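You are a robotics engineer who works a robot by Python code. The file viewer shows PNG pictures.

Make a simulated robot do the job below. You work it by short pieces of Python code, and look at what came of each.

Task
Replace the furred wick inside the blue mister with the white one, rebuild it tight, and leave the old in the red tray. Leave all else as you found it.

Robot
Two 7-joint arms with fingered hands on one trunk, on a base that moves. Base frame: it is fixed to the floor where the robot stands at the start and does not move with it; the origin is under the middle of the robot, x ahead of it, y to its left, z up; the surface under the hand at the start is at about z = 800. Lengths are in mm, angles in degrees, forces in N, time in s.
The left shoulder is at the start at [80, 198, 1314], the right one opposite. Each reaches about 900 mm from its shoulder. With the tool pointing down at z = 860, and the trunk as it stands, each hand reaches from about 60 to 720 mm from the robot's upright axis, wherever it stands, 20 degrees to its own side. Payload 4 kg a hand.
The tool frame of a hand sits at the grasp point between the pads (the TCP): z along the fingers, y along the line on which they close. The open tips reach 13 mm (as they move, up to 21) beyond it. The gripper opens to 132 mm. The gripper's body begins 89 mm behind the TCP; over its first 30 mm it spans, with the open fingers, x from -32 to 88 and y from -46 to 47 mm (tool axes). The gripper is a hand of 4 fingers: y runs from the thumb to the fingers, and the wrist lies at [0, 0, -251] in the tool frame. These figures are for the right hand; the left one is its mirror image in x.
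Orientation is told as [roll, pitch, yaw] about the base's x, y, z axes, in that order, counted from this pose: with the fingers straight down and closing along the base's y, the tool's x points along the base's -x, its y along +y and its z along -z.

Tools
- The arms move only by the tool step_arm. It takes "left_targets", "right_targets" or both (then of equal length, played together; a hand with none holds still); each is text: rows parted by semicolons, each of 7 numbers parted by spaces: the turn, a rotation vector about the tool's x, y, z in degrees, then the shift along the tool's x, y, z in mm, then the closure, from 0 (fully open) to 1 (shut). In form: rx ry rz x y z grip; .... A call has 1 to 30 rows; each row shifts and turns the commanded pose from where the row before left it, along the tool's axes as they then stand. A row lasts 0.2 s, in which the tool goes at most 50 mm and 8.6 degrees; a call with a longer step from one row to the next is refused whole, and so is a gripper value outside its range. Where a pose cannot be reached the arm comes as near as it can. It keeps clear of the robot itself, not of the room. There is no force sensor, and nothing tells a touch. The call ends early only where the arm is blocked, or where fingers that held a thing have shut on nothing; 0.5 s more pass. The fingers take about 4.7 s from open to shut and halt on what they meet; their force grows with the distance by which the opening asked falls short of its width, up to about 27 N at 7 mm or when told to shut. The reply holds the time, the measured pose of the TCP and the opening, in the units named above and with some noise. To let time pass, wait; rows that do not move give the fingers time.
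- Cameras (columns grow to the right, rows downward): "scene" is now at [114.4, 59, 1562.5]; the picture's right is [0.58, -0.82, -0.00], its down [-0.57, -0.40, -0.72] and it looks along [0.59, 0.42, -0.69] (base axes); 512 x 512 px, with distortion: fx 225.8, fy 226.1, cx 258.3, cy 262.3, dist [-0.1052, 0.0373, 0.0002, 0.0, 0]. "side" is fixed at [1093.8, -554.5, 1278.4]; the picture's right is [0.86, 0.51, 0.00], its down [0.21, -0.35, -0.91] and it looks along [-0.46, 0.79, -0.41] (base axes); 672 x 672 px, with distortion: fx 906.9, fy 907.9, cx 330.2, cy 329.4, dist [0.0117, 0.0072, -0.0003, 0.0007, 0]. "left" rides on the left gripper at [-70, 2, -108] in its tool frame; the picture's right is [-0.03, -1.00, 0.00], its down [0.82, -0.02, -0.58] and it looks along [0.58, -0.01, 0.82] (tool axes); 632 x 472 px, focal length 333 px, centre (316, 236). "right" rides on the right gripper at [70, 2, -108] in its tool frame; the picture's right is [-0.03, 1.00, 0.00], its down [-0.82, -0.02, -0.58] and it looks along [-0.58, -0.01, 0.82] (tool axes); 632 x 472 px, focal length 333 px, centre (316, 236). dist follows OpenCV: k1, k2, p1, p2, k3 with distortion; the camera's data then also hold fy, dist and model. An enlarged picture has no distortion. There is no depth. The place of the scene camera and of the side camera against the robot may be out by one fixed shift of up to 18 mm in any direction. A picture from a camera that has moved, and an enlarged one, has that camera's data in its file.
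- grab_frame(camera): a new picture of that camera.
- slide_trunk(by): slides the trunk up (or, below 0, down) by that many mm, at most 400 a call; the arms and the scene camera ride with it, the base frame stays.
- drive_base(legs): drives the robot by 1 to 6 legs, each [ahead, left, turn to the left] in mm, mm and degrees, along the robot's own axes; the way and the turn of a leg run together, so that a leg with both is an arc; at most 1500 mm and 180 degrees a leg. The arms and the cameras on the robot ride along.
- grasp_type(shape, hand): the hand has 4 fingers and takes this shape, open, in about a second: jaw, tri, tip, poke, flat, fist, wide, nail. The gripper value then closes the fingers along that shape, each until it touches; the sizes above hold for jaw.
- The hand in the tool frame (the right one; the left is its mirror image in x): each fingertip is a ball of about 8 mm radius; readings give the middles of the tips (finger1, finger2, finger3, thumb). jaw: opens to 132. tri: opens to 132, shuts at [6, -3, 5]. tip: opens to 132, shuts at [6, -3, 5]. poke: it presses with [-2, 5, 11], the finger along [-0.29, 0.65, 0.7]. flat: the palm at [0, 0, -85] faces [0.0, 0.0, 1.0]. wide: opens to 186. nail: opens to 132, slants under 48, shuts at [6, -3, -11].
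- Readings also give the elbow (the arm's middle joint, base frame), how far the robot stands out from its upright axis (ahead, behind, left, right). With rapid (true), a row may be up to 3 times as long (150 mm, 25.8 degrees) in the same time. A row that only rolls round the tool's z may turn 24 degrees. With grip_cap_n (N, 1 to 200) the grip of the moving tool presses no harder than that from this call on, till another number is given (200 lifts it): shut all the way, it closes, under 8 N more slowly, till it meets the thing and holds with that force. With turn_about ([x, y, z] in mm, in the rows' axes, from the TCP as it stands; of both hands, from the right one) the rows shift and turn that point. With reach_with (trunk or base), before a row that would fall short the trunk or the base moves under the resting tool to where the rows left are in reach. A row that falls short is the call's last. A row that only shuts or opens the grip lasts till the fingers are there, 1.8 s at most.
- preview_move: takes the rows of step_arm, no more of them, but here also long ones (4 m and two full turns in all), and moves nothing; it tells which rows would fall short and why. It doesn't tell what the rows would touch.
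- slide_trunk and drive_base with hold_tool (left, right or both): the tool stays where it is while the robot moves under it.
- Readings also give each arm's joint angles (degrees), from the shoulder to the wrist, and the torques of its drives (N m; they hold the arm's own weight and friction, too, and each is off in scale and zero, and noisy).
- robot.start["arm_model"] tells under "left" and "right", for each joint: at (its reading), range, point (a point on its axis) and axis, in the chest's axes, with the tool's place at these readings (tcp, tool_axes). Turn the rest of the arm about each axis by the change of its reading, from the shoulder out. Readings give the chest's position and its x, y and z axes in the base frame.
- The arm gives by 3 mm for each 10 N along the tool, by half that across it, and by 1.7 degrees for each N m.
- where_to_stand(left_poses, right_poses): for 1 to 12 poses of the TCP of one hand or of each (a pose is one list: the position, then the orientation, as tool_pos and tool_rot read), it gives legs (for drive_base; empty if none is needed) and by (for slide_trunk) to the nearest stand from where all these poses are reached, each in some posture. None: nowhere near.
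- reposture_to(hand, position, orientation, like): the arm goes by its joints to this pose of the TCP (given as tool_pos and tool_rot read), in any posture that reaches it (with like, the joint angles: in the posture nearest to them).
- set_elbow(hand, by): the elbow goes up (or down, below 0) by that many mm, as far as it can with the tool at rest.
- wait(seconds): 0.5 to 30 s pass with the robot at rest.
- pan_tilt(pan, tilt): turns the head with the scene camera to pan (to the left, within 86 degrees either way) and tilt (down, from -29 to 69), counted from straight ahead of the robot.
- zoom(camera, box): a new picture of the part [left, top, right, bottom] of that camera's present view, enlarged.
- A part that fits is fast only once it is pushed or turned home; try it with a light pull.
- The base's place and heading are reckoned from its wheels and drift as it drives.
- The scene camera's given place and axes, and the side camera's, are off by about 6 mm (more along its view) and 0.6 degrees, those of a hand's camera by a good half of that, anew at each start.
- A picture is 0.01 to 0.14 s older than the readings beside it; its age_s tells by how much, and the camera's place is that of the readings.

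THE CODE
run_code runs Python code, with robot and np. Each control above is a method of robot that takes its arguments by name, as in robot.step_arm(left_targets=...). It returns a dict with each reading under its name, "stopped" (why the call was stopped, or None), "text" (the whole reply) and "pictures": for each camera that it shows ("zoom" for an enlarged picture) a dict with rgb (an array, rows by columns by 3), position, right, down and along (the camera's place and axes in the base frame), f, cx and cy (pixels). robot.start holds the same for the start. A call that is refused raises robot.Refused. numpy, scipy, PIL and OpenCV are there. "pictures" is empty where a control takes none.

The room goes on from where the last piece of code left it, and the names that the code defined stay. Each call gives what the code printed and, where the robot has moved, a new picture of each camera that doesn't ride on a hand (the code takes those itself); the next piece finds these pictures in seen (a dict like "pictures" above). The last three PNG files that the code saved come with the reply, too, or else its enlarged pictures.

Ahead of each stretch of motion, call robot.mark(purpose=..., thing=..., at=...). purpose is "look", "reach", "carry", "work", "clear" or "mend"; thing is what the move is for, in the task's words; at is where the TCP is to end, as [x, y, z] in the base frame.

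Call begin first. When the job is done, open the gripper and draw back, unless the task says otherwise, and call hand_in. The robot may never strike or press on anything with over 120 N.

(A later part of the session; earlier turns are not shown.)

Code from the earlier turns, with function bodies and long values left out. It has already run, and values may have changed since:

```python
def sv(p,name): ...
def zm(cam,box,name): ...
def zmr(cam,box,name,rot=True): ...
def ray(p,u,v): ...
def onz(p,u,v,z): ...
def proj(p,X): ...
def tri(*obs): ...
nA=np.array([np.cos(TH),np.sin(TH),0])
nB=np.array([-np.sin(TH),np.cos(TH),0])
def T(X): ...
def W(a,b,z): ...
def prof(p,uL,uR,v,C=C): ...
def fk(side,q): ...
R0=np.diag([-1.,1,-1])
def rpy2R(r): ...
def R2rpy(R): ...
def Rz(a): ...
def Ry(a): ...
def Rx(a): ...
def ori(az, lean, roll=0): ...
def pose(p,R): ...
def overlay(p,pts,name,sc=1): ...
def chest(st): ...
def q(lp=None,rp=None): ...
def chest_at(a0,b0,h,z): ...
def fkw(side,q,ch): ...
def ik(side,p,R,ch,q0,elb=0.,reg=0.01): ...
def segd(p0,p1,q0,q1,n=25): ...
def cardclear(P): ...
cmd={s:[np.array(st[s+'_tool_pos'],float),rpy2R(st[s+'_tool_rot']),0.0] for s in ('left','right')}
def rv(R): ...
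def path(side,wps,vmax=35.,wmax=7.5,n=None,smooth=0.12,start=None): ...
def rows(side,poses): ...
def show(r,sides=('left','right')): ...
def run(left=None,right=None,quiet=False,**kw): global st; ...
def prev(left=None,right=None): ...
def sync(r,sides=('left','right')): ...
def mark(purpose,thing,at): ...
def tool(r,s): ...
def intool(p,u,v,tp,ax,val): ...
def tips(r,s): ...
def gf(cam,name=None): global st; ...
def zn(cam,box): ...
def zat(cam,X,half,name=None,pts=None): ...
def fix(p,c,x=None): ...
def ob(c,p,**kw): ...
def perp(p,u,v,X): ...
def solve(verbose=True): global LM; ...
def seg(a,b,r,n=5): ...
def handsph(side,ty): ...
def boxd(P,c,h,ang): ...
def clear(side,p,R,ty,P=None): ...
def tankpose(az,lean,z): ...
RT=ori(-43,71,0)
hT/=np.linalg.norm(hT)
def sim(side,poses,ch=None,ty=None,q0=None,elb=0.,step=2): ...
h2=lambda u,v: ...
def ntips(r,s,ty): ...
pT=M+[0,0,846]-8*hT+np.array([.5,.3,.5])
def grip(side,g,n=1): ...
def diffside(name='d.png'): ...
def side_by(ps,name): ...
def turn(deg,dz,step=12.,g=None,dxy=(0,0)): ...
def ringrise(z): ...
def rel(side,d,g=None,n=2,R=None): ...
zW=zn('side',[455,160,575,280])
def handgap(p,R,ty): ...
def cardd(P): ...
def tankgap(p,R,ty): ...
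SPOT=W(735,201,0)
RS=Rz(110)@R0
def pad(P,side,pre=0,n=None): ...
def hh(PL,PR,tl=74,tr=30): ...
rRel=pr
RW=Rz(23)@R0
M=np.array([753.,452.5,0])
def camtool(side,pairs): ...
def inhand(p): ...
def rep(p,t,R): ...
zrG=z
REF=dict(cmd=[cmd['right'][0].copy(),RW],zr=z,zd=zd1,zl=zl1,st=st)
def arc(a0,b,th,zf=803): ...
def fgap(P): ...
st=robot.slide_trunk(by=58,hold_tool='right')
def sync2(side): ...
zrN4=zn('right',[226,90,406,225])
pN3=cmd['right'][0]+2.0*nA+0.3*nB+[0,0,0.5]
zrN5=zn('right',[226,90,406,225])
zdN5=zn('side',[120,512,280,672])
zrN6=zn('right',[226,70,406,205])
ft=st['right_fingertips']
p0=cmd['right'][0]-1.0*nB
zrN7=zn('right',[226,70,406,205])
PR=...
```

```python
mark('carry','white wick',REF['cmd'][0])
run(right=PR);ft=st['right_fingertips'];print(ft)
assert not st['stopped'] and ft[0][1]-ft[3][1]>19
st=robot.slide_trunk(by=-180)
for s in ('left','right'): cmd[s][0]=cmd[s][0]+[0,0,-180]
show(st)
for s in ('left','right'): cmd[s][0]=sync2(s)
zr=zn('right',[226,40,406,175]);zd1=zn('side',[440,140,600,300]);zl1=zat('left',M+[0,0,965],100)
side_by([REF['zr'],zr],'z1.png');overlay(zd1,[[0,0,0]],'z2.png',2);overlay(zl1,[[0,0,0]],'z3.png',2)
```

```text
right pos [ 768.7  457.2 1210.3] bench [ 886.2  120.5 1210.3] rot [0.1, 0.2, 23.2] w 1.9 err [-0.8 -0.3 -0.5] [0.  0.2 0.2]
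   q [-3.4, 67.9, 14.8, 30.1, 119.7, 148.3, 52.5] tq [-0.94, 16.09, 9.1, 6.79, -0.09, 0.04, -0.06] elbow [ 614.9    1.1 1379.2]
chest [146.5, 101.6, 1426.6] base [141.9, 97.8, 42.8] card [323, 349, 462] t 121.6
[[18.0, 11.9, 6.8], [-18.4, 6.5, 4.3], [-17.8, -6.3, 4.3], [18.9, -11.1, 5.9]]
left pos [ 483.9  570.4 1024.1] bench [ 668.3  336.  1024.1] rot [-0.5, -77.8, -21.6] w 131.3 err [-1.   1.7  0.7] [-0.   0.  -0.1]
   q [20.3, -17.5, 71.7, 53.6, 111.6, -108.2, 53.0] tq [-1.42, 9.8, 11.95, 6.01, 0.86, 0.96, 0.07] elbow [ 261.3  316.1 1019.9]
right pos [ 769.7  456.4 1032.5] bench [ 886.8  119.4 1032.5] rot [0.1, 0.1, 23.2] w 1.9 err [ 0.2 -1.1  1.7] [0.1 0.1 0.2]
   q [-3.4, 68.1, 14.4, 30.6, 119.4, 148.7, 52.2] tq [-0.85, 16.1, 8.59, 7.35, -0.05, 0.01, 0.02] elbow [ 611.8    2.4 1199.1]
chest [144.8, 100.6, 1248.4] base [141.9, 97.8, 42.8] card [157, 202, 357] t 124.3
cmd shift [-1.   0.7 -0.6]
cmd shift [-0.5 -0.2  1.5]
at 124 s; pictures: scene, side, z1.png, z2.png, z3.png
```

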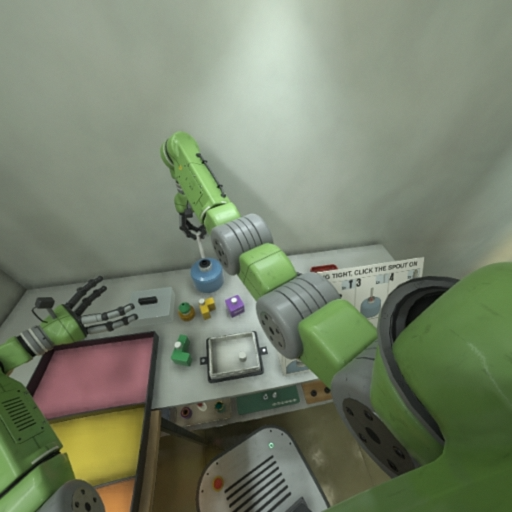

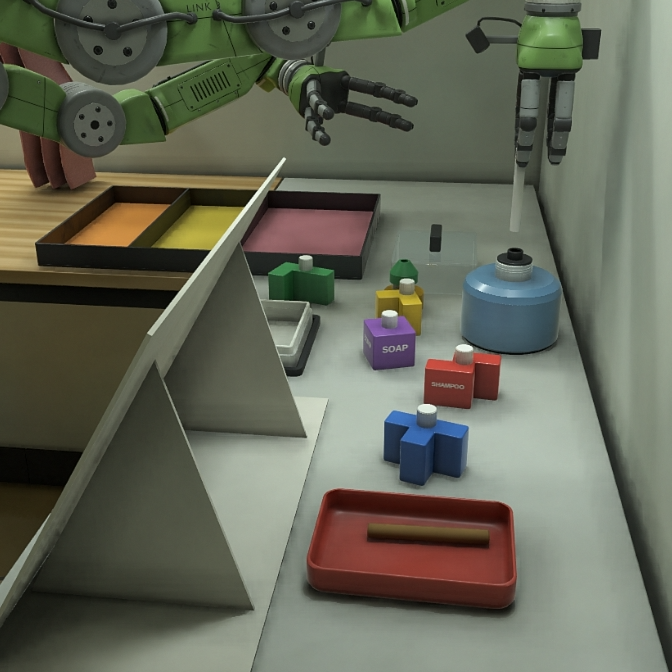

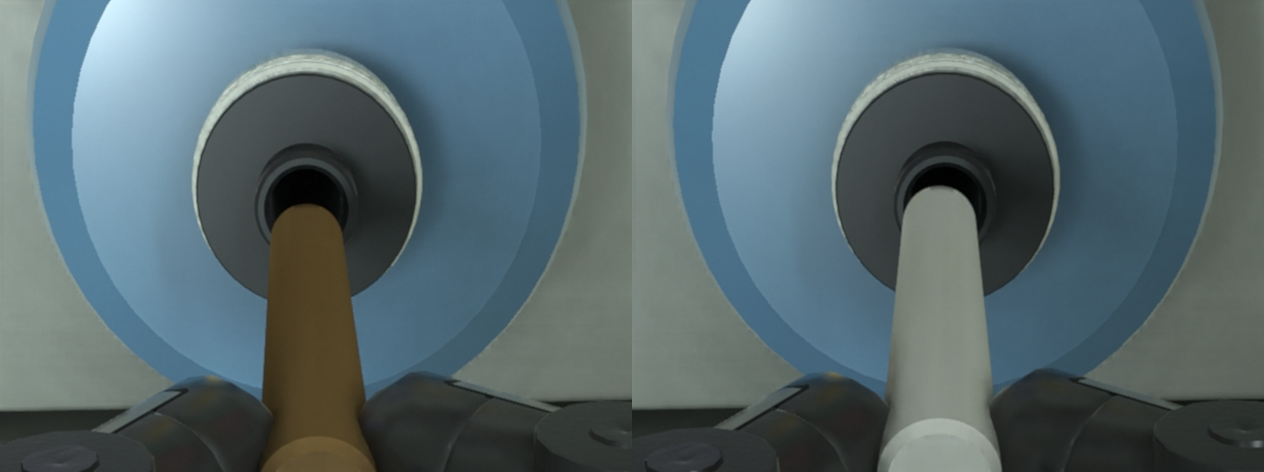

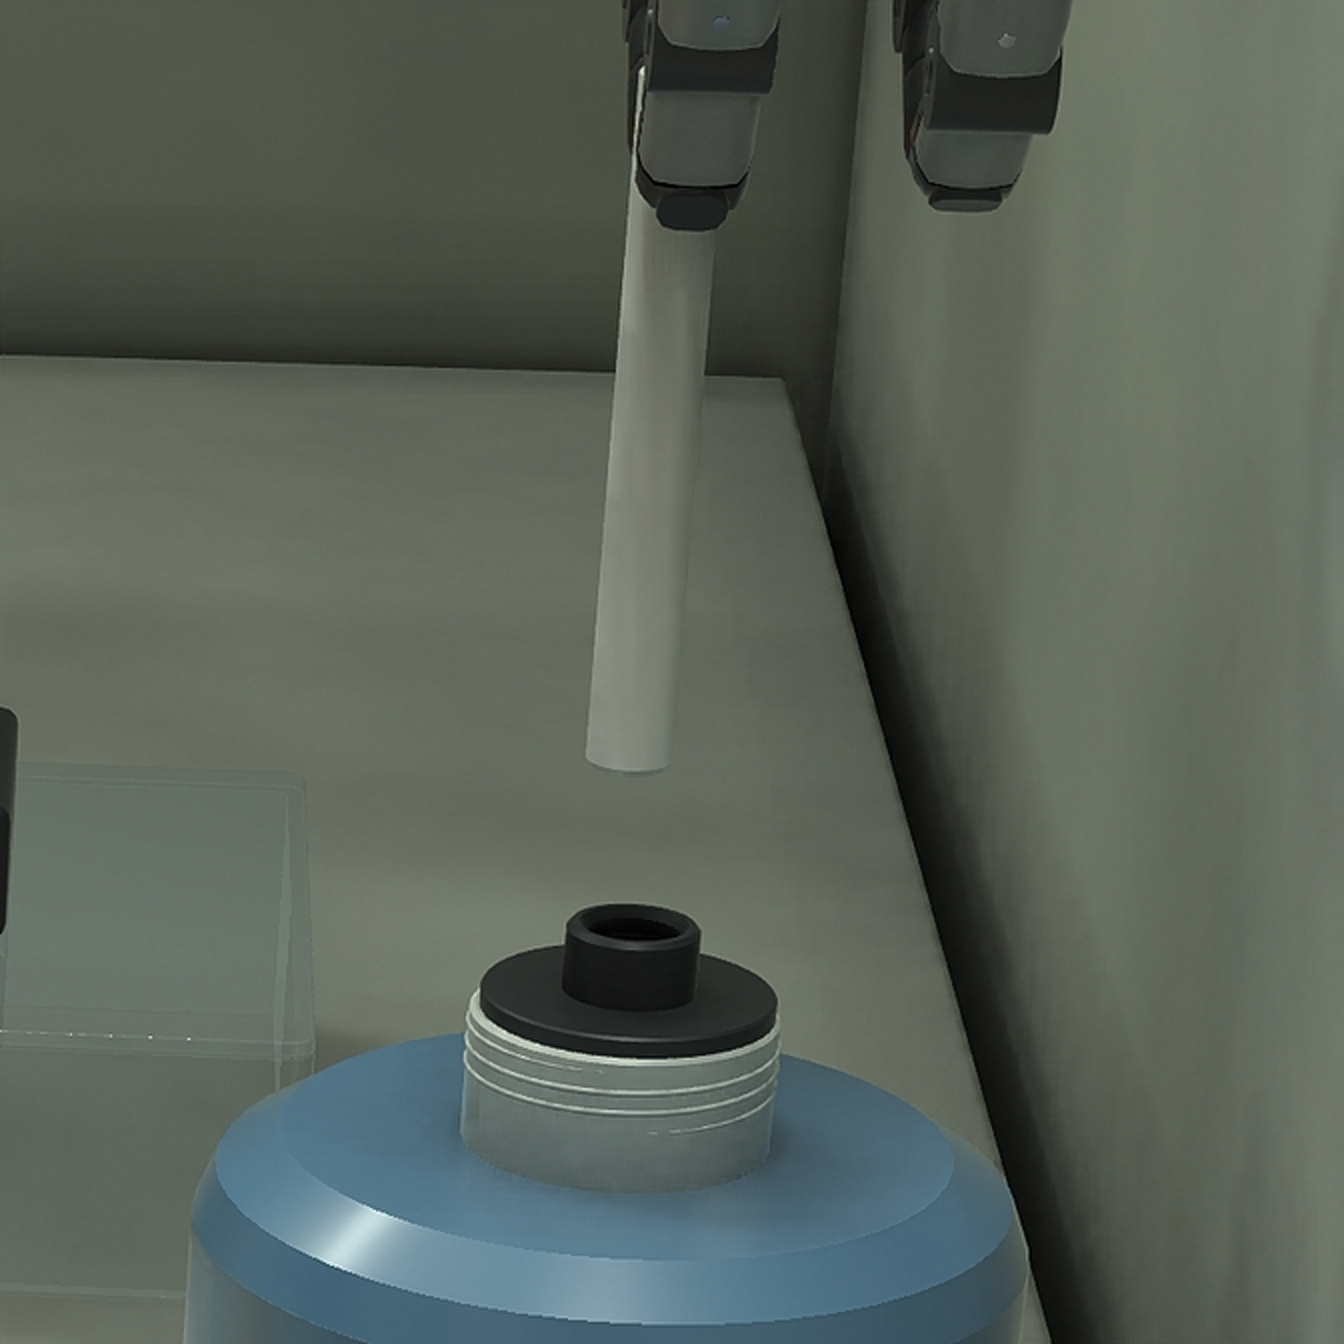

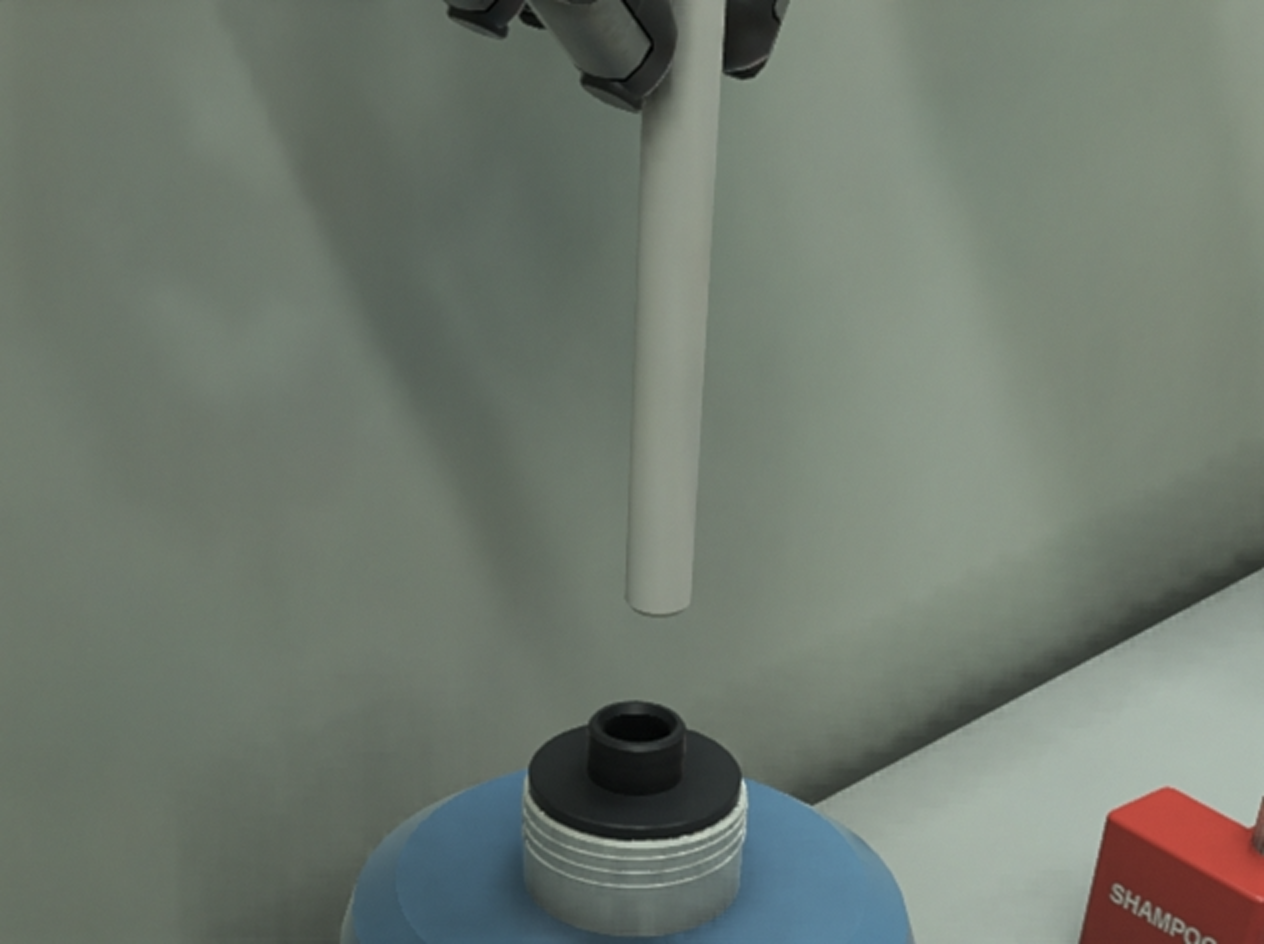

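```python
def line2(p1,a1,b1,p2,a2,b2):
    n=[];d=[]
    for p,a,b in((p1,a1,b1),(p2,a2,b2)):
        o,u=ray(p,*a);v=ray(p,*b)[1];m=np.cross(u,v);m/=np.linalg.norm(m);n.append(m);d.append(m@o)
    return lambda z: np.linalg.solve(np.array(n+[[0,0,1.]]),np.array(d+[z]))
fd=fix(zd1,'side');fl=fix(zl1,'left');fr=rep(zr,cmd['right'][0],tool(st,'right')[1])
mo,e=tri((fd,*h2(633.5,925)),(fl,*h2(637,724)),(fr,313,201));print('mouth',T(mo),e)
def thru(p,u,v,X):
    q=dict(p);q['position']=p['position']+perp(p,u,v,X);return q
fd=thru(fd,*h2(633.5,925),mo);fl=thru(fl,*h2(637,724),mo);fr=thru(fr,313,201,mo)
wb,e=tri((fd,*h2(627.5,765)),(fl,*h2(658,605)),(fr,306,220));print('bottom',T(wb-mo),e)
L=line2(fd,h2(628,760),h2(670,240),fl,h2(658,600),h2(680,120));print(T(L(938)-mo),T(L(1027)-mo))
L2=line2(fd,h2(628,760),h2(670,240),fr,(306,225),(310,470));print(T(L2(938)-mo),T(L2(1027)-mo))
neck,e=tri((fd,*h2(621,1030)),(fl,*h2(635,808)));print('neck',T(neck-mo),e)
```

```text
mouth [868.6 121.7 912.7] [1.8, 1.1, 1.0]
bottom [-2.7 -1.2 24.1] [0.3, 0.4, 0.4]
[-2.8 -1.3 25.3] [ -3.1  -1.  114.3]
[-2.8 -1.3 25.3] [ -3.1  -0.9 114.3]
neck [ -0.7   0.8 -16.6] [0.4, 0.4]
at 124 s; pictures: none, as the robot has not moved
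```

```python
pI=cmd['right'][0]+2.6*nA+1.3*nB+[0,0,-20]
mark('carry','white wick',[pI[0],pI[1],930])
run(right=path('right',[(pI,RW,None)],n=3))
zr=zn('right',[256,60,376,150]);zd1=zn('side',[460,195,572,307]);zl1=zat('left',M+[0,0,925],53)
sv(zr,'z1.png');sv(zd1,'z2.png');sv(zl1,'z3.png')
```

```text
right pos [ 769.7  459.3 1011.6] bench [ 888.   122.  1011.6] rot [0.0, 0.2, 23.2] w 1.9 err [-1.2 -0.3 -0.7] [-0.1  0.2  0.2]
   q [-3.5, 67.8, 10.8, 32.8, 122.3, 145.0, 55.2] tq [-0.91, 15.93, 9.39, 7.13, -0.12, 0.2, -0.12] elbow [ 611.2    1.  1188.5]
chest [145.1, 100.9, 1248.3] base [141.9, 97.8, 42.8] card [146, 192, 351] t 125.3
at 125 s; pictures: scene, side, z1.png, z2.png, z3.png
```

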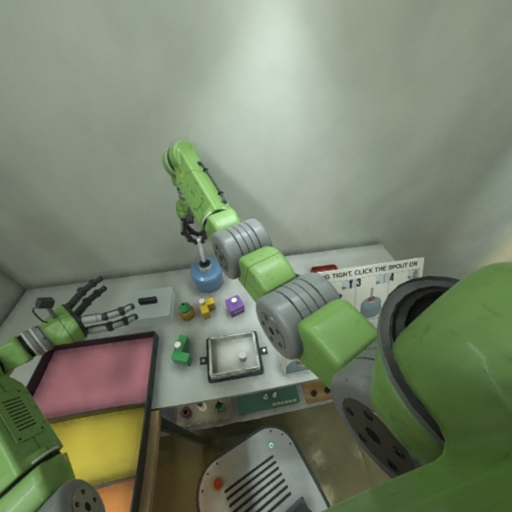

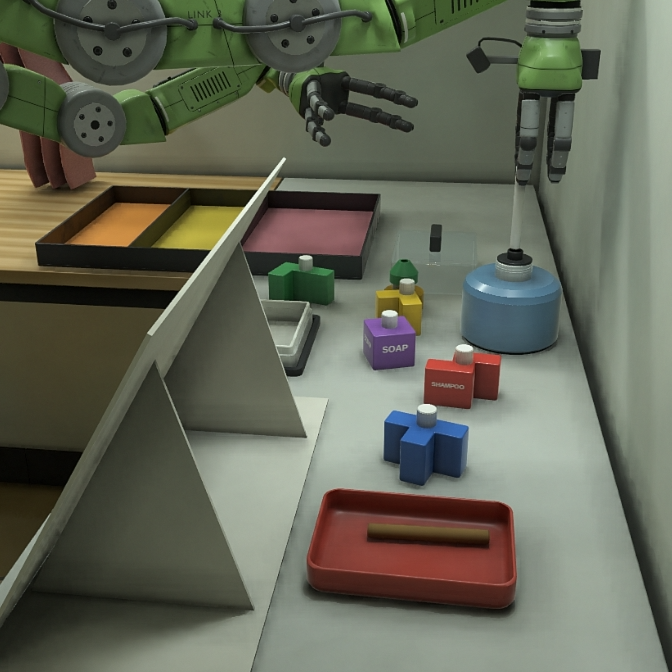

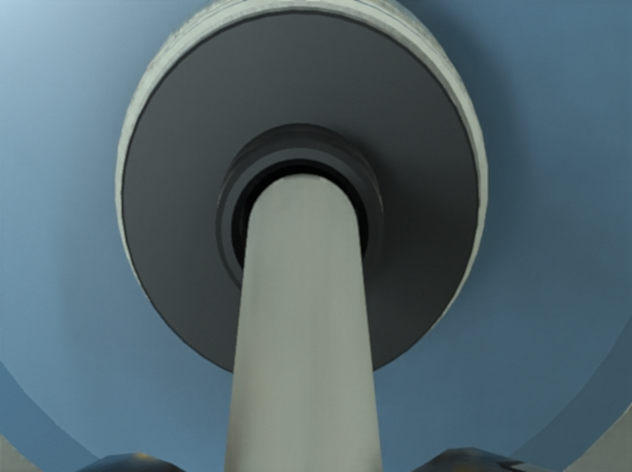

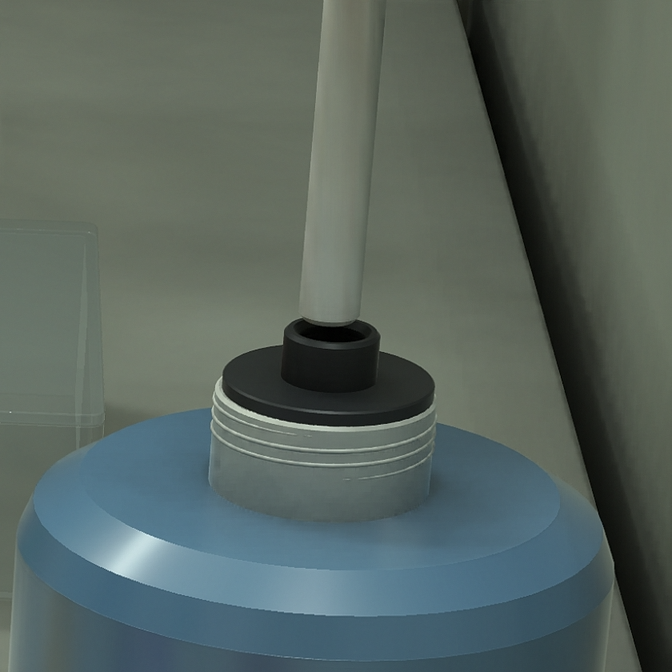

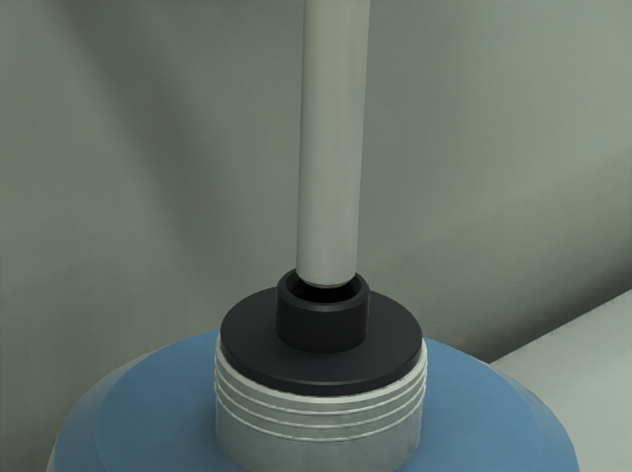

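```python
p0=cmd['right'][0].copy()
mark('carry','white wick',p0+[0,0,-82])
run(right=[(p0+[0,0,-z],RW,1.) for z in (2,5,8,12,17,24,32)]);ft=st['right_fingertips'];print(ft)
zr=zn('right',[226,70,406,205]);zd1=zn('side',[460,195,572,307]);zl1=zat('left',M+[0,0,945],70)
side_by([zrN7,zr],'z1.png');sv(zd1,'z2.png');sv(zl1,'z3.png')
```

```text
right pos [770.1 458.5 978.6] bench [888.  121.1 978.6] rot [0.0, 0.1, 23.2] w 1.9 err [-0.8 -1.1 -1.7] [-0.   0.1  0.2]
   q [-3.5, 66.2, 7.3, 35.5, 126.1, 140.1, 58.9] tq [-1.5, 16.34, 9.2, 7.3, -0.11, 0.09, -0.02] elbow [ 607.4    2.4 1166.5]
chest [145.1, 100.9, 1248.3] base [141.9, 97.8, 42.8] card [130, 176, 342] t 127.1
[[18.0, 11.9, 6.8], [-18.4, 6.5, 4.3], [-17.8, -6.3, 4.3], [18.9, -11.1, 5.9]]
at 127 s; pictures: scene, side, z1.png, z2.png, z3.png
```

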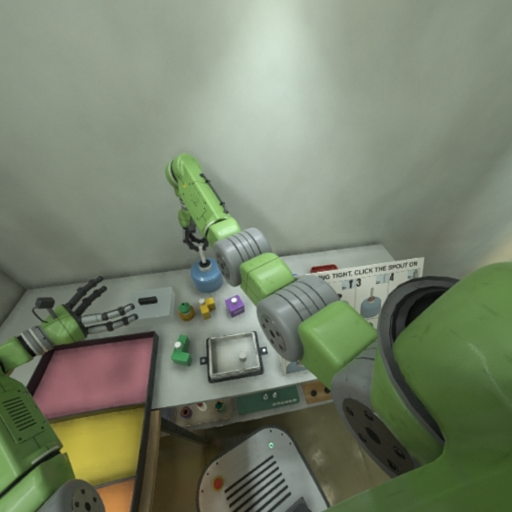

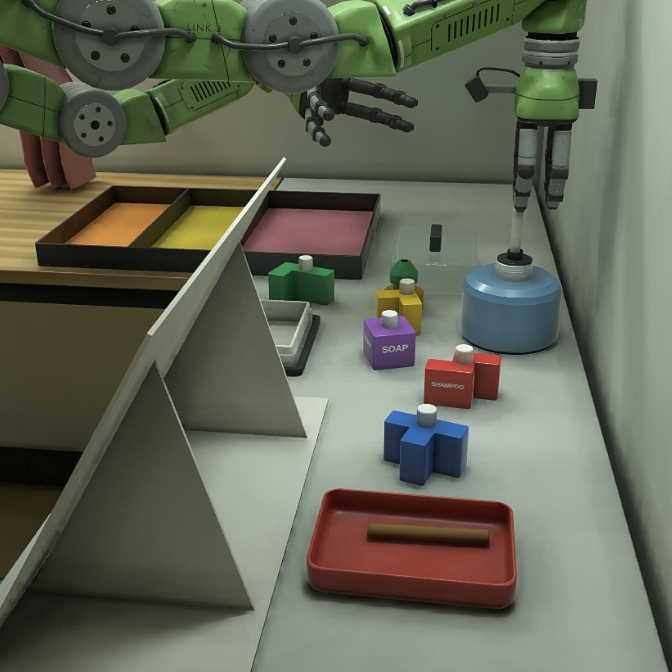

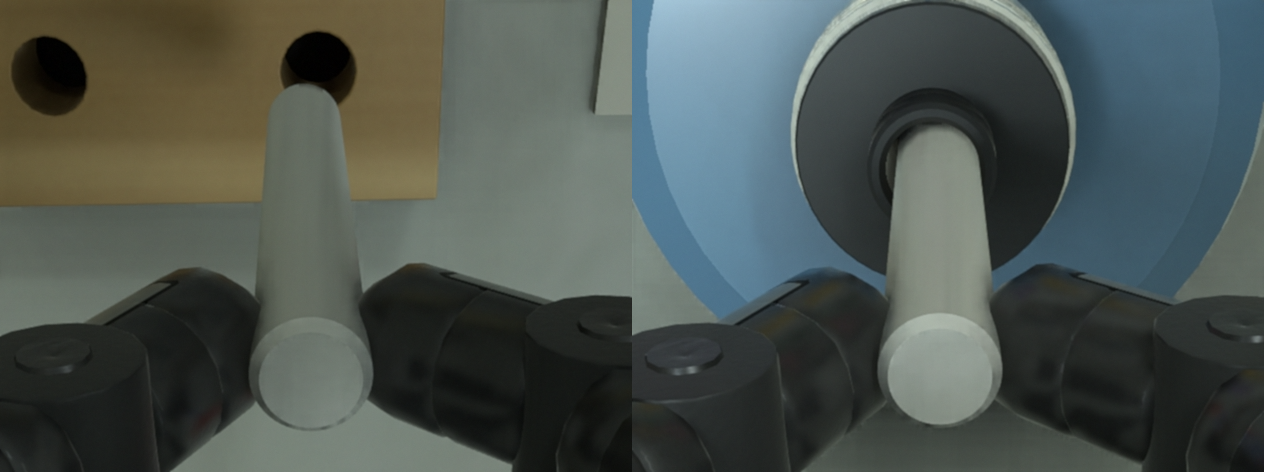

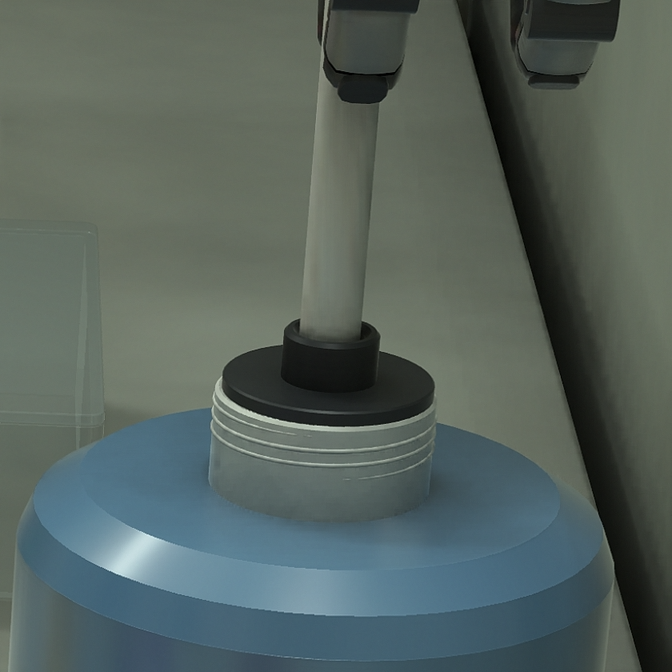

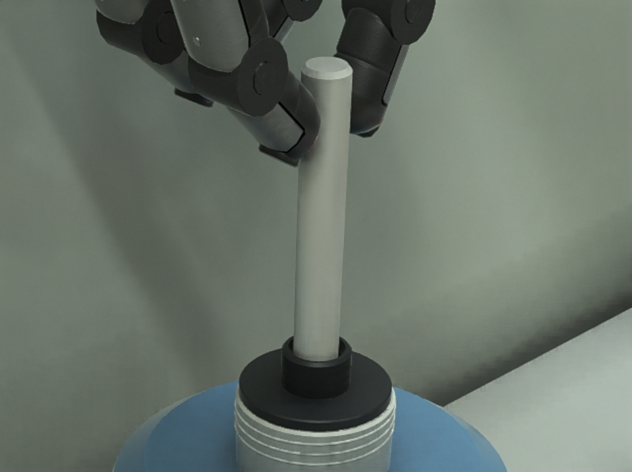

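```python
p1=p0-0.4*nA
run(right=[(p1+[0,0,-z],RW,1.) for z in (37,46,56,66,74,79,81.5)]);ft=st['right_fingertips'];print(ft)
zlA=zat('left',M+[0,0,930],55)
mark('clear','white wick',cmd['right'][0])
run(right=grip('right',0.8,1),grip_cap_n=200);print(st['right_fingertips'])
zr=zn('right',[226,90,406,225]);zd1=zn('side',[470,185,590,305]);zlB=zat('left',M+[0,0,930],55)
side_by([zrG,zr],'z1.png');side_by([zlA,zlB],'z3.png')
```

```text
right pos [769.1 457.9 928.6] bench [886.9 121.  928.6] rot [0.1, 0.2, 23.2] w 1.8 err [-1.4 -1.5 -2.2] [0.  0.2 0.2]
   q [-3.5, 64.1, 2.7, 37.7, 132.0, 131.7, 64.8] tq [-1.08, 15.45, 8.32, 6.91, -0.07, 0.11, 0.0] elbow [ 603.4    0.  1140.4]
chest [144.9, 100.8, 1248.3] base [141.9, 97.8, 42.8] card [111, 155, 330] t 128.8
[[18.0, 11.9, 6.8], [-18.4, 6.5, 4.3], [-17.8, -6.3, 4.3], [19.3, -9.6, 6.1]]
right pos [769.5 458.3 928.3] bench [887.4 121.2 928.3] rot [0.1, 0.1, 23.2] w 26.9 err [-1.  -1.1 -2.5] [0.1 0.1 0.2]
   q [-3.5, 64.4, 2.4, 37.5, 132.2, 131.4, 65.0] tq [-0.4, 15.74, 8.92, 7.21, -0.15, 0.15, 0.04] elbow [ 604.8    0.1 1143.2]
chest [145.0, 100.8, 1248.3] base [141.9, 97.8, 42.8] card [111, 155, 330] t 130.5
[[18.1, 22.2, 5.2], [-18.3, 21.7, 5.3], [-18.8, -21.1, 5.3], [18.9, -21.4, 4.9]]
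at 131 s; pictures: scene, side, z1.png, z3.png
```

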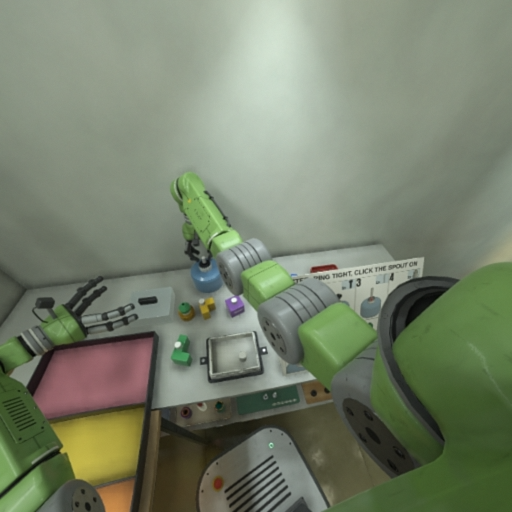

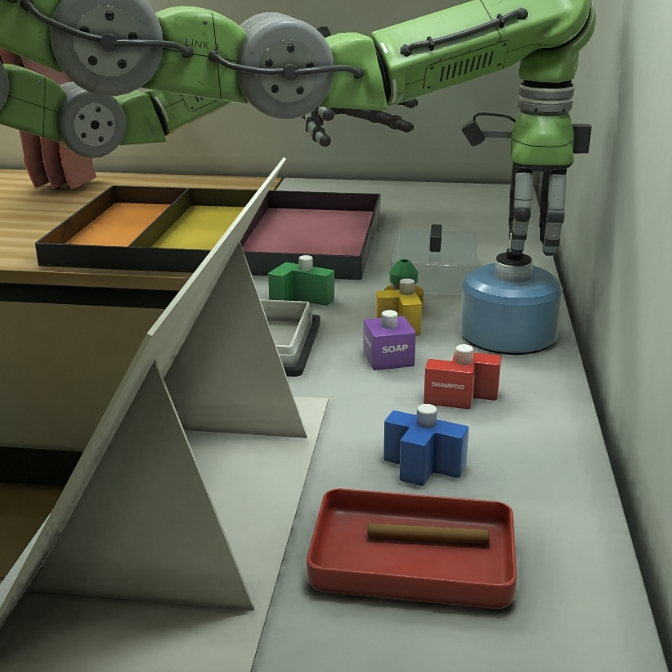

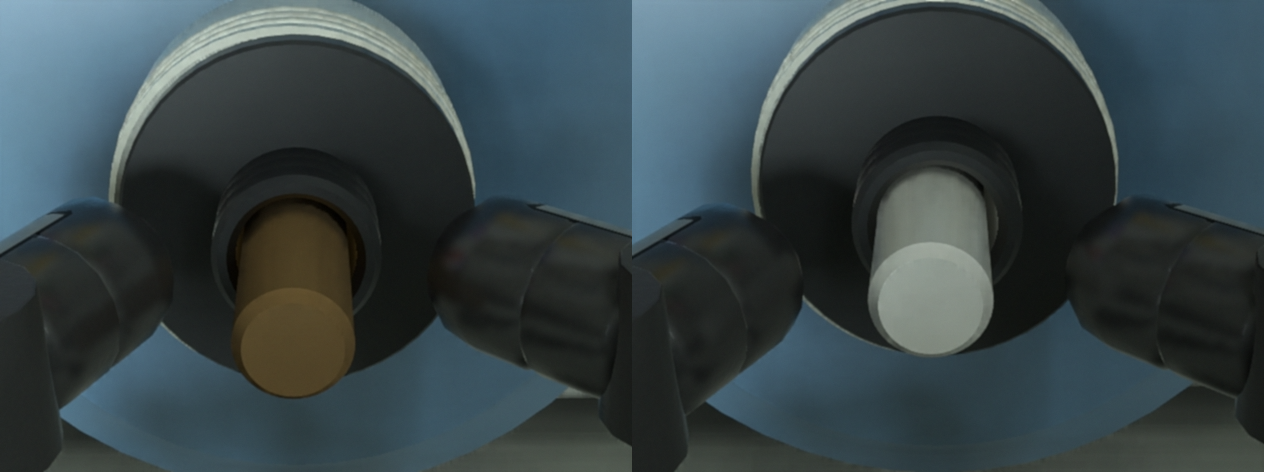

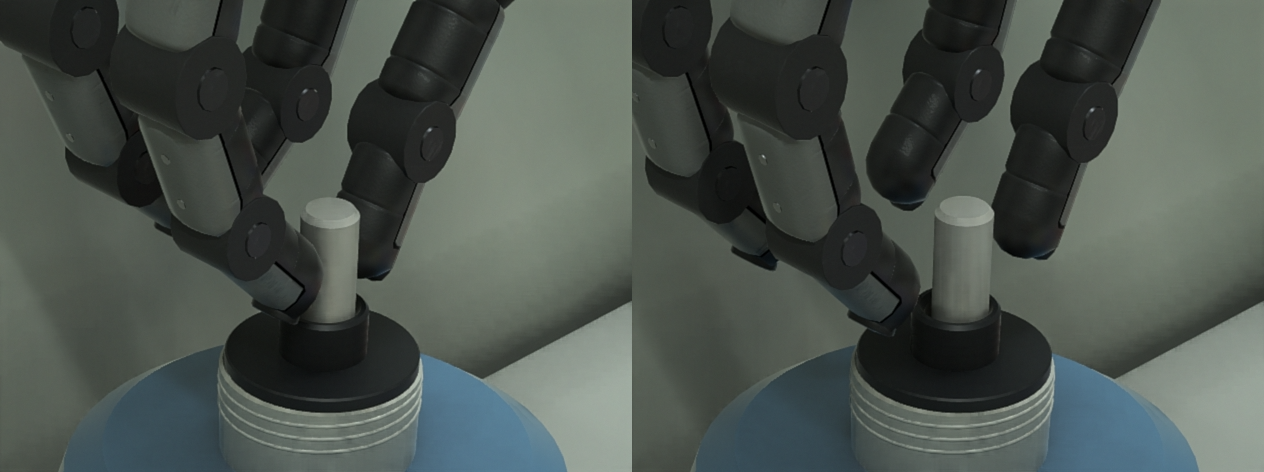

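```python
cmd['right'][0]=cmd['right'][0]+[-0.5,-0.1,-1.7]
p0=cmd['right'][0]
PR=path('right',[(p0+[0,0,32],RW,0.78),(W(840,147,962),Rz(48)@R0,0.7),(W(755,190,925),Rz(100)@R0,0.58),(SPOT+[0,0,892],RS,0.56),(SPOT+[0,0,845],RS,0.56)],vmax=28,wmax=8,smooth=0.08)
sim('right',PR,step=2);r=prev(right=PR);assert 'every row' in r['text']
```

```text
0 [888.3 121.9 938.7] [ -3.6  65.6   2.3  36.6 131.8 131.8  65. ] 0.0 [('wall', 32), ('card', 46), ('table', 125)]
2 [874.2 129.2 961.4] [ -4.8  60.5  11.   37.9 125.4 140.8  52.6] 0.0 [('wall', 46), ('card', 47), ('yelk', 132)]
4 [844.1 144.8 961.7] [ -7.3  50.4  23.7  38.5 120.  147.7  34.1] 0.0 [('card', 47), ('wall', 76), ('yelk', 109)]
6 [817.8 158.2 952.4] [ -9.7  42.5  32.6  38.3 118.5 149.6  19.3] 0.0 [('card', 51), ('yelk', 87), ('wall', 93)]
8 [792.3 171.1 941.2] [-12.1  35.7  39.8  38.  118.4 149.7   5.9] 0.0 [('card', 60), ('yelk', 70), ('yel1', 84)]
10 [766.7 184.1 930.1] [-14.6  29.7  45.8  37.7 119.  149.   -6.6] 0.0 [('yelk', 61), ('card', 70), ('yel1', 75)]
12 [740.5 198.  900.5] [-17.4  24.   47.2  40.1 122.3 144.9 -15. ] 0.0 [('yelk', 42), ('lid', 47), ('yel1', 51)]
14 [735.  201.  854.6] [-18.   22.9  40.6  43.7 128.5 136.5 -10.8] 0.0 [('lid', 20), ('yel1', 25), ('yel2', 26)]
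15 [735. 201. 845.] [-18.   23.   39.   44.1 129.8 134.7  -9.5] 0.0 [('lid', 20), ('yel1', 24), ('yel2', 26)]
every row is in reach
right fingertips at the last pose, as now bent (base frame): [[584.0, 448.0, 841.0], [572.0, 482.0, 841.0], [612.0, 496.0, 841.0], [624.0, 462.0, 841.0]]
at 131 s; pictures: scene, side
```

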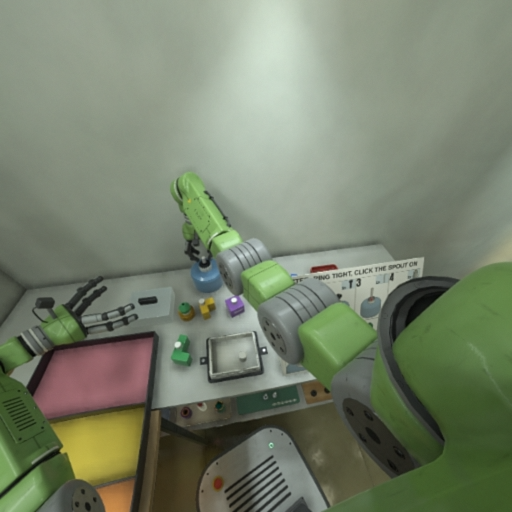

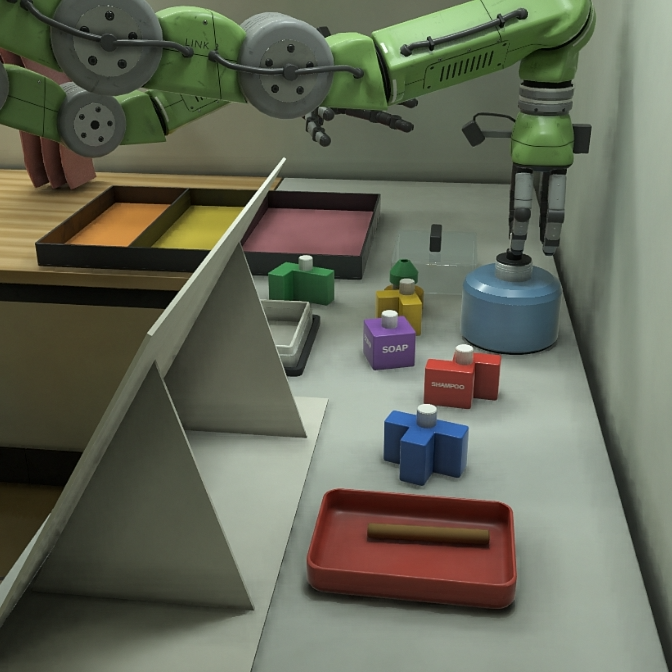

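```python
PR=path('right',[(p0+[0,0,32],RW,0.78),(W(840,147,962),Rz(48)@R0,0.7),(W(755,190,925),Rz(100)@R0,0.58),(SPOT+[0,0,892],RS,0.56),(SPOT+[0,0,826],RS,0.56)],vmax=26,wmax=8,smooth=0.08)+[(SPOT+[0,0,820],RS,.56),(SPOT+[0,0,816.5],RS,.56)]
mark('reach','ring, head and spout of the blue mister',SPOT+[0,0,816.5])
run(right=PR)
pr=gf('right');side_by([rRel,pr],'z1.png')
zW2=zn('side',[455,160,575,280]);side_by([zW,zW2],'z2.png')
```

```text
right pos [597.7 472.5 817.9] bench [734.8 201.4 817.9] rot [0.1, 0.0, 109.9] w 57.6 err [-0.3  0.3  1.4] [-0.   0.1 -0.1]
   q [-18.0, 24.3, 31.5, 48.6, 131.9, 131.7, -7.5] tq [-0.82, 12.15, 8.19, 6.7, -0.1, -0.03, 0.04] elbow [ 489.5   15.1 1032.7]
chest [144.7, 100.6, 1249.2] base [141.9, 97.8, 42.8] card [158, 168, 297] t 135.4
at 135 s; pictures: scene, side, z1.png, z2.png
```

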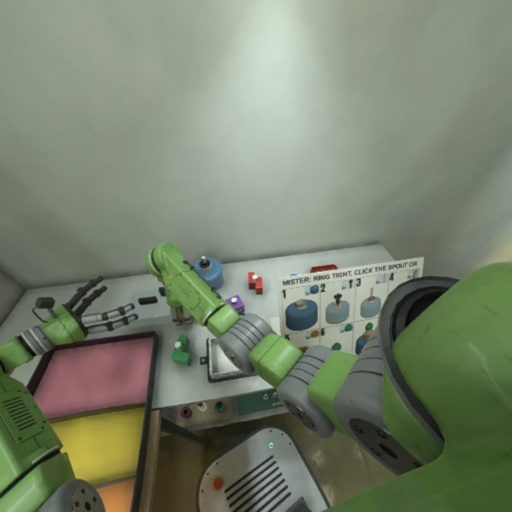

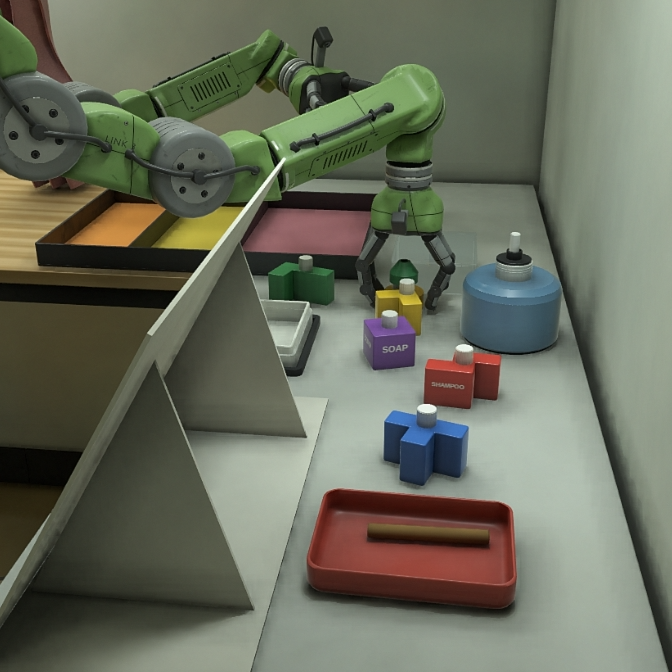

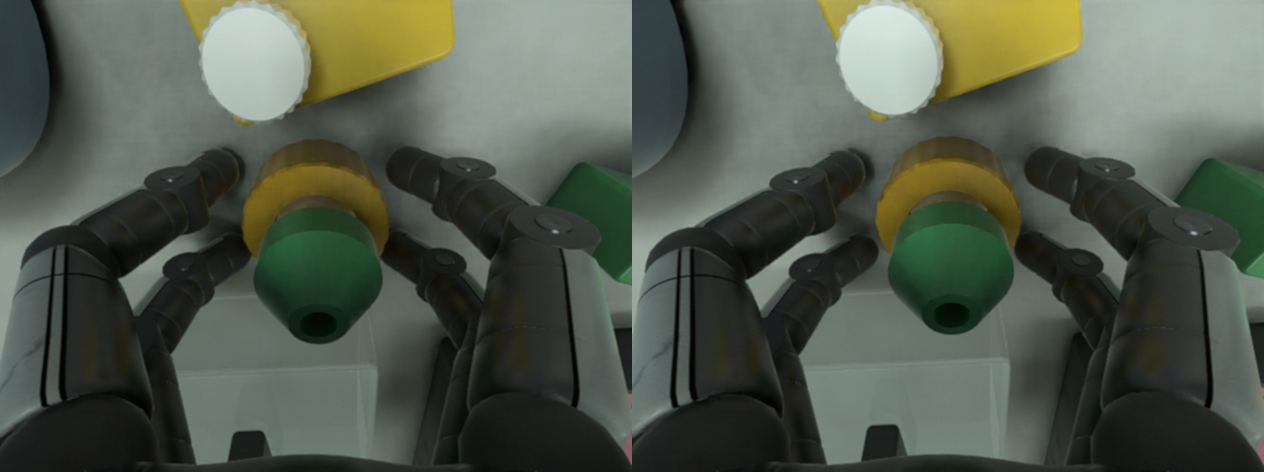

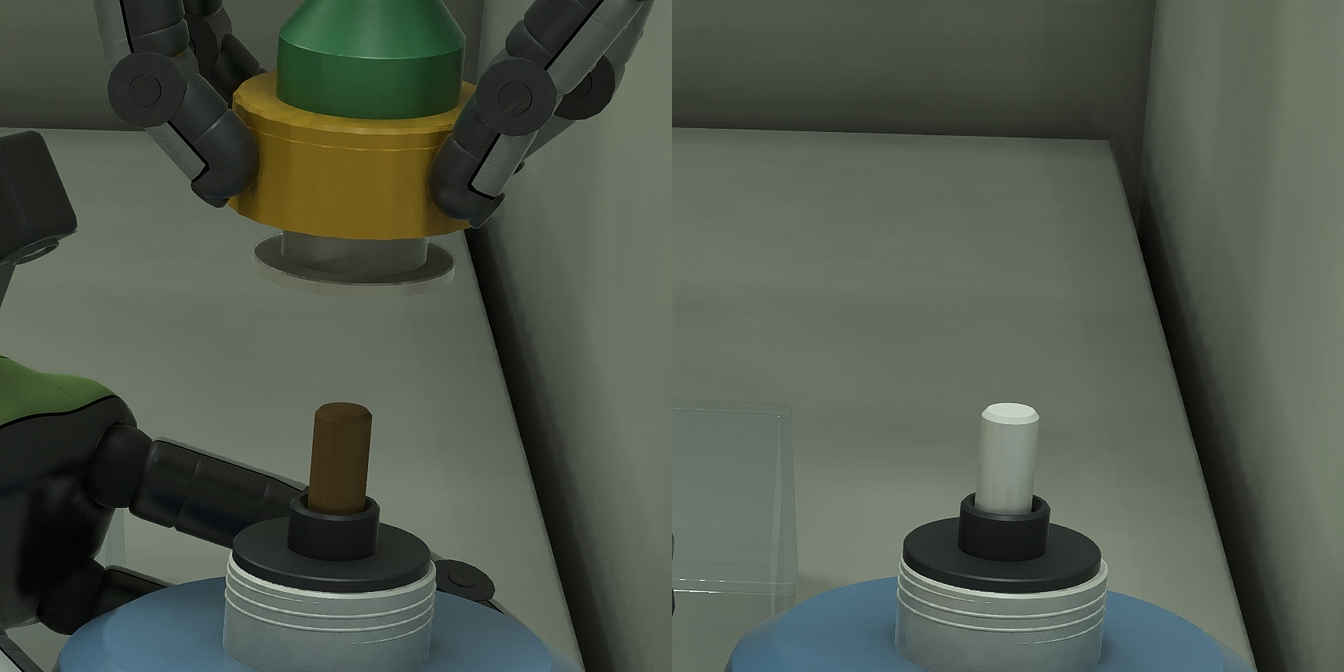

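```python
p1=cmd['right'][0]+RS@np.array([0,1.6,0.5])
mark('reach','ring, head and spout of the blue mister',p1)
run(right=[(p1,RS,0.6),(p1,RS,0.78),(p1,RS,0.78)]);print(st['right_fingertips'])
pr=gf('right','r.png')
RP=Rz(168)@R0;M=np.array([752.6,452.2,0])
PR=path('right',[(p1+[0,0,12],RS,None)],n=2)
PR=PR+path('right',[(SPOT+[0,0,915],RS,None),(W(795,165,980),Rz(135)@R0,None),(M+[0,0,980],RP,None)],vmax=24,start=PR[-1])
PL=path('left',[(pT-105*hT+[0,0,100],RT,0),(pT-25*hT+[0,0,35],RT,0),(pT+[0.3,0,0],RT,0)],vmax=27)
PL=pad(PL,'left',9);PR=pad(PR,'right',0,len(PL))
print(len(PL),hh(PL,PR));sim('left',PL[9:],step=1);sim('right',PR[:18],step=2);prev(PL,PR);
```

```text
right pos [595.7 471.8 817.2] bench [732.7 201.5 817.2] rot [0.1, 0.0, 109.9] w 39.7 err [-0.8  0.1  1.2] [-0.   0.1 -0.1]
   q [-18.1, 24.2, 31.5, 48.7, 131.9, 131.6, -7.4] tq [-1.45, 12.6, 9.18, 7.19, -0.18, -0.03, -0.01] elbow [ 491.7   11.9 1029.4]
chest [144.7, 100.6, 1249.2] base [141.9, 97.8, 42.8] card [159, 169, 297] t 136.7
[[17.5, 25.8, 3.5], [-17.5, 25.2, 3.6], [-18.2, -25.0, 4.4], [19.2, -24.5, 3.3]]
24 [74, 74, 74, 76, 81, 77, 78, 89, 105, 111, 110, 108, 108, 108, 107, 95, 79, 66, 60, 60, 63, 69, 56, 51]
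0 [ 673.4  328.8 1019.3] [  19.   -17.1   70.8   53.4  109.8 -106.1   51.8] 0.0 [('trays', 112), ('handle', 125), ('greenk', 141)]
1 [ 685.2  315.3 1011.7] [  16.3  -16.8   69.9   53.5  106.7 -102.6   50.4] 0.0 [('trays', 110), ('handle', 113), ('greenk', 131)]
2 [ 700.9  297.4 1001.6] [ 12.9 -16.1  68.6  53.4 102.7 -98.1  48.8] 0.0 [('handle', 101), ('trays', 108), ('greenk', 121)]
3 [716.7 279.4 991.5] [  9.5 -15.   67.2  52.8  98.9 -93.7  47.3] 0.0 [('handle', 90), ('trays', 107), ('greenk', 116)]
4 [732.4 261.5 981.4] [  6.1 -13.4  65.6  51.9  95.3 -89.4  46. ] 0.0 [('handle', 80), ('trays', 105), ('lid', 106)]
5 [748.1 243.5 971.3] [  2.8 -11.5  63.9  50.6  91.9 -85.1  45. ] 0.0 [('handle', 71), ('yelk', 96), ('lid', 96)]
6 [763.8 225.6 961.2] [ -0.4  -9.2  62.1  48.9  88.6 -81.   44. ] 0.0 [('handle', 65), ('yelk', 77), ('lid', 86)]
7 [779.5 207.8 950.9] [ -3.4  -6.5  60.   47.   85.5 -77.1  43.1] 0.0 [('handle', 61), ('yelk', 61), ('lid', 76)]
8 [794.7 192.  937.5] [ -5.9  -3.2  57.   44.5  83.7 -73.1  41.1] 0.0 [('yelk', 48), ('handle', 54), ('lid', 64)]
9 [809.5 178.2 921.3] [ -8.    0.7  52.9  41.7  83.1 -69.3  37.8] 0.0 [('yelk', 33), ('handle', 48), ('yel1', 48)]
10 [824.2 164.5 904.9] [-10.    5.1  48.4  38.7  83.  -65.5  34.2] 0.0 [('yelk', 23), ('yel1', 34), ('yel2', 37)]
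11 [838.7 150.9 888.4] [-11.8  10.1  43.2  35.5  83.5 -61.8  30.2] 0.0 [('yelk', 15), ('yel1', 25), ('yel2', 27)]
12 [851.5 139.1 869.5] [-13.4  15.6  37.1  32.2  85.  -58.3  25.2] 0.0 [('yelk', 11), ('yel2', 16), ('yel1', 16)]
13 [859.9 131.3 853.9] [-14.4  20.2  31.7  29.7  86.9 -55.9  20.7] 0.0 [('yel1', 11), ('yel2', 13), ('yelk', 14)]
14 [863.8 127.7 846.5] [-14.8  22.7  28.8  28.4  88.  -54.8  18.3] 0.0 [('lid', 10), ('yel1', 13), ('yel2', 14)]
0 [733.4 201.1 822. ] [-18.1  24.3  31.6  48.6 131.7 131.9  -7.5] 0.0 [('table', 8), ('yel1', 18), ('lid', 18)]
2 [733.5 201.1 835.6] [-18.1  24.1  33.8  48.2 129.8 134.7  -9.4] 0.0 [('yel1', 18), ('lid', 18), ('yel2', 20)]
4 [734.2 201.  873.8] [-18.1  23.7  40.5  45.8 124.4 142.1 -14.9] 0.0 [('lid', 25), ('yelk', 25), ('yel1', 27)]
6 [738.5 198.8 915.6] [-17.6  24.6  48.1  40.5 119.  148.9 -21.4] 0.0 [('yelk', 50), ('lid', 61), ('yel1', 61)]
8 [764.  183.6 946.4] [-14.7  28.9  51.8  32.6 118.7 149.3 -36. ] 0.0 [('yelk', 72), ('card', 77), ('yel1', 87)]
10 [791.6 167.1 974.7] [-11.8  35.3  52.4  25.1 119.7 148.1 -49.4] 0.0 [('card', 75), ('yelk', 103), ('wall', 112)]
12 [821.7 149.6 980. ] [ -8.7  42.   47.7  20.8 123.9 142.9 -61.6] 0.0 [('card', 72), ('wall', 84), ('yelk', 113)]
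14 [852.5 131.9 980. ] [ -5.8  49.8  40.1  17.1 128.6 136.4 -73.4] 0.0 [('wall', 43), ('card', 73), ('yelk', 127)]
16 [869.5 122.2 980. ] [ -4.3  55.   34.7  15.2 131.3 132.5 -79.7] 0.0 [('wall', 19), ('card', 77), ('yelk', 139)]
17 [869.5 122.2 980. ] [ -4.3  55.   34.7  15.2 131.3 132.5 -79.7] 0.0 [('wall', 19), ('card', 77), ('yelk', 139)]
every row is in reach
left fingertips at the last pose, as now bent (base frame): [[780.0, 520.0, 862.0], [770.0, 525.0, 828.0], [720.0, 385.0, 828.0], [730.0, 382.0, 862.0]]
right fingertips at the last pose, as now bent (base frame): [[765.0, 424.0, 977.0], [730.0, 432.0, 977.0], [740.0, 481.0, 977.0], [776.0, 473.0, 977.0]]
at 137 s; pictures: scene, side, r.png
```

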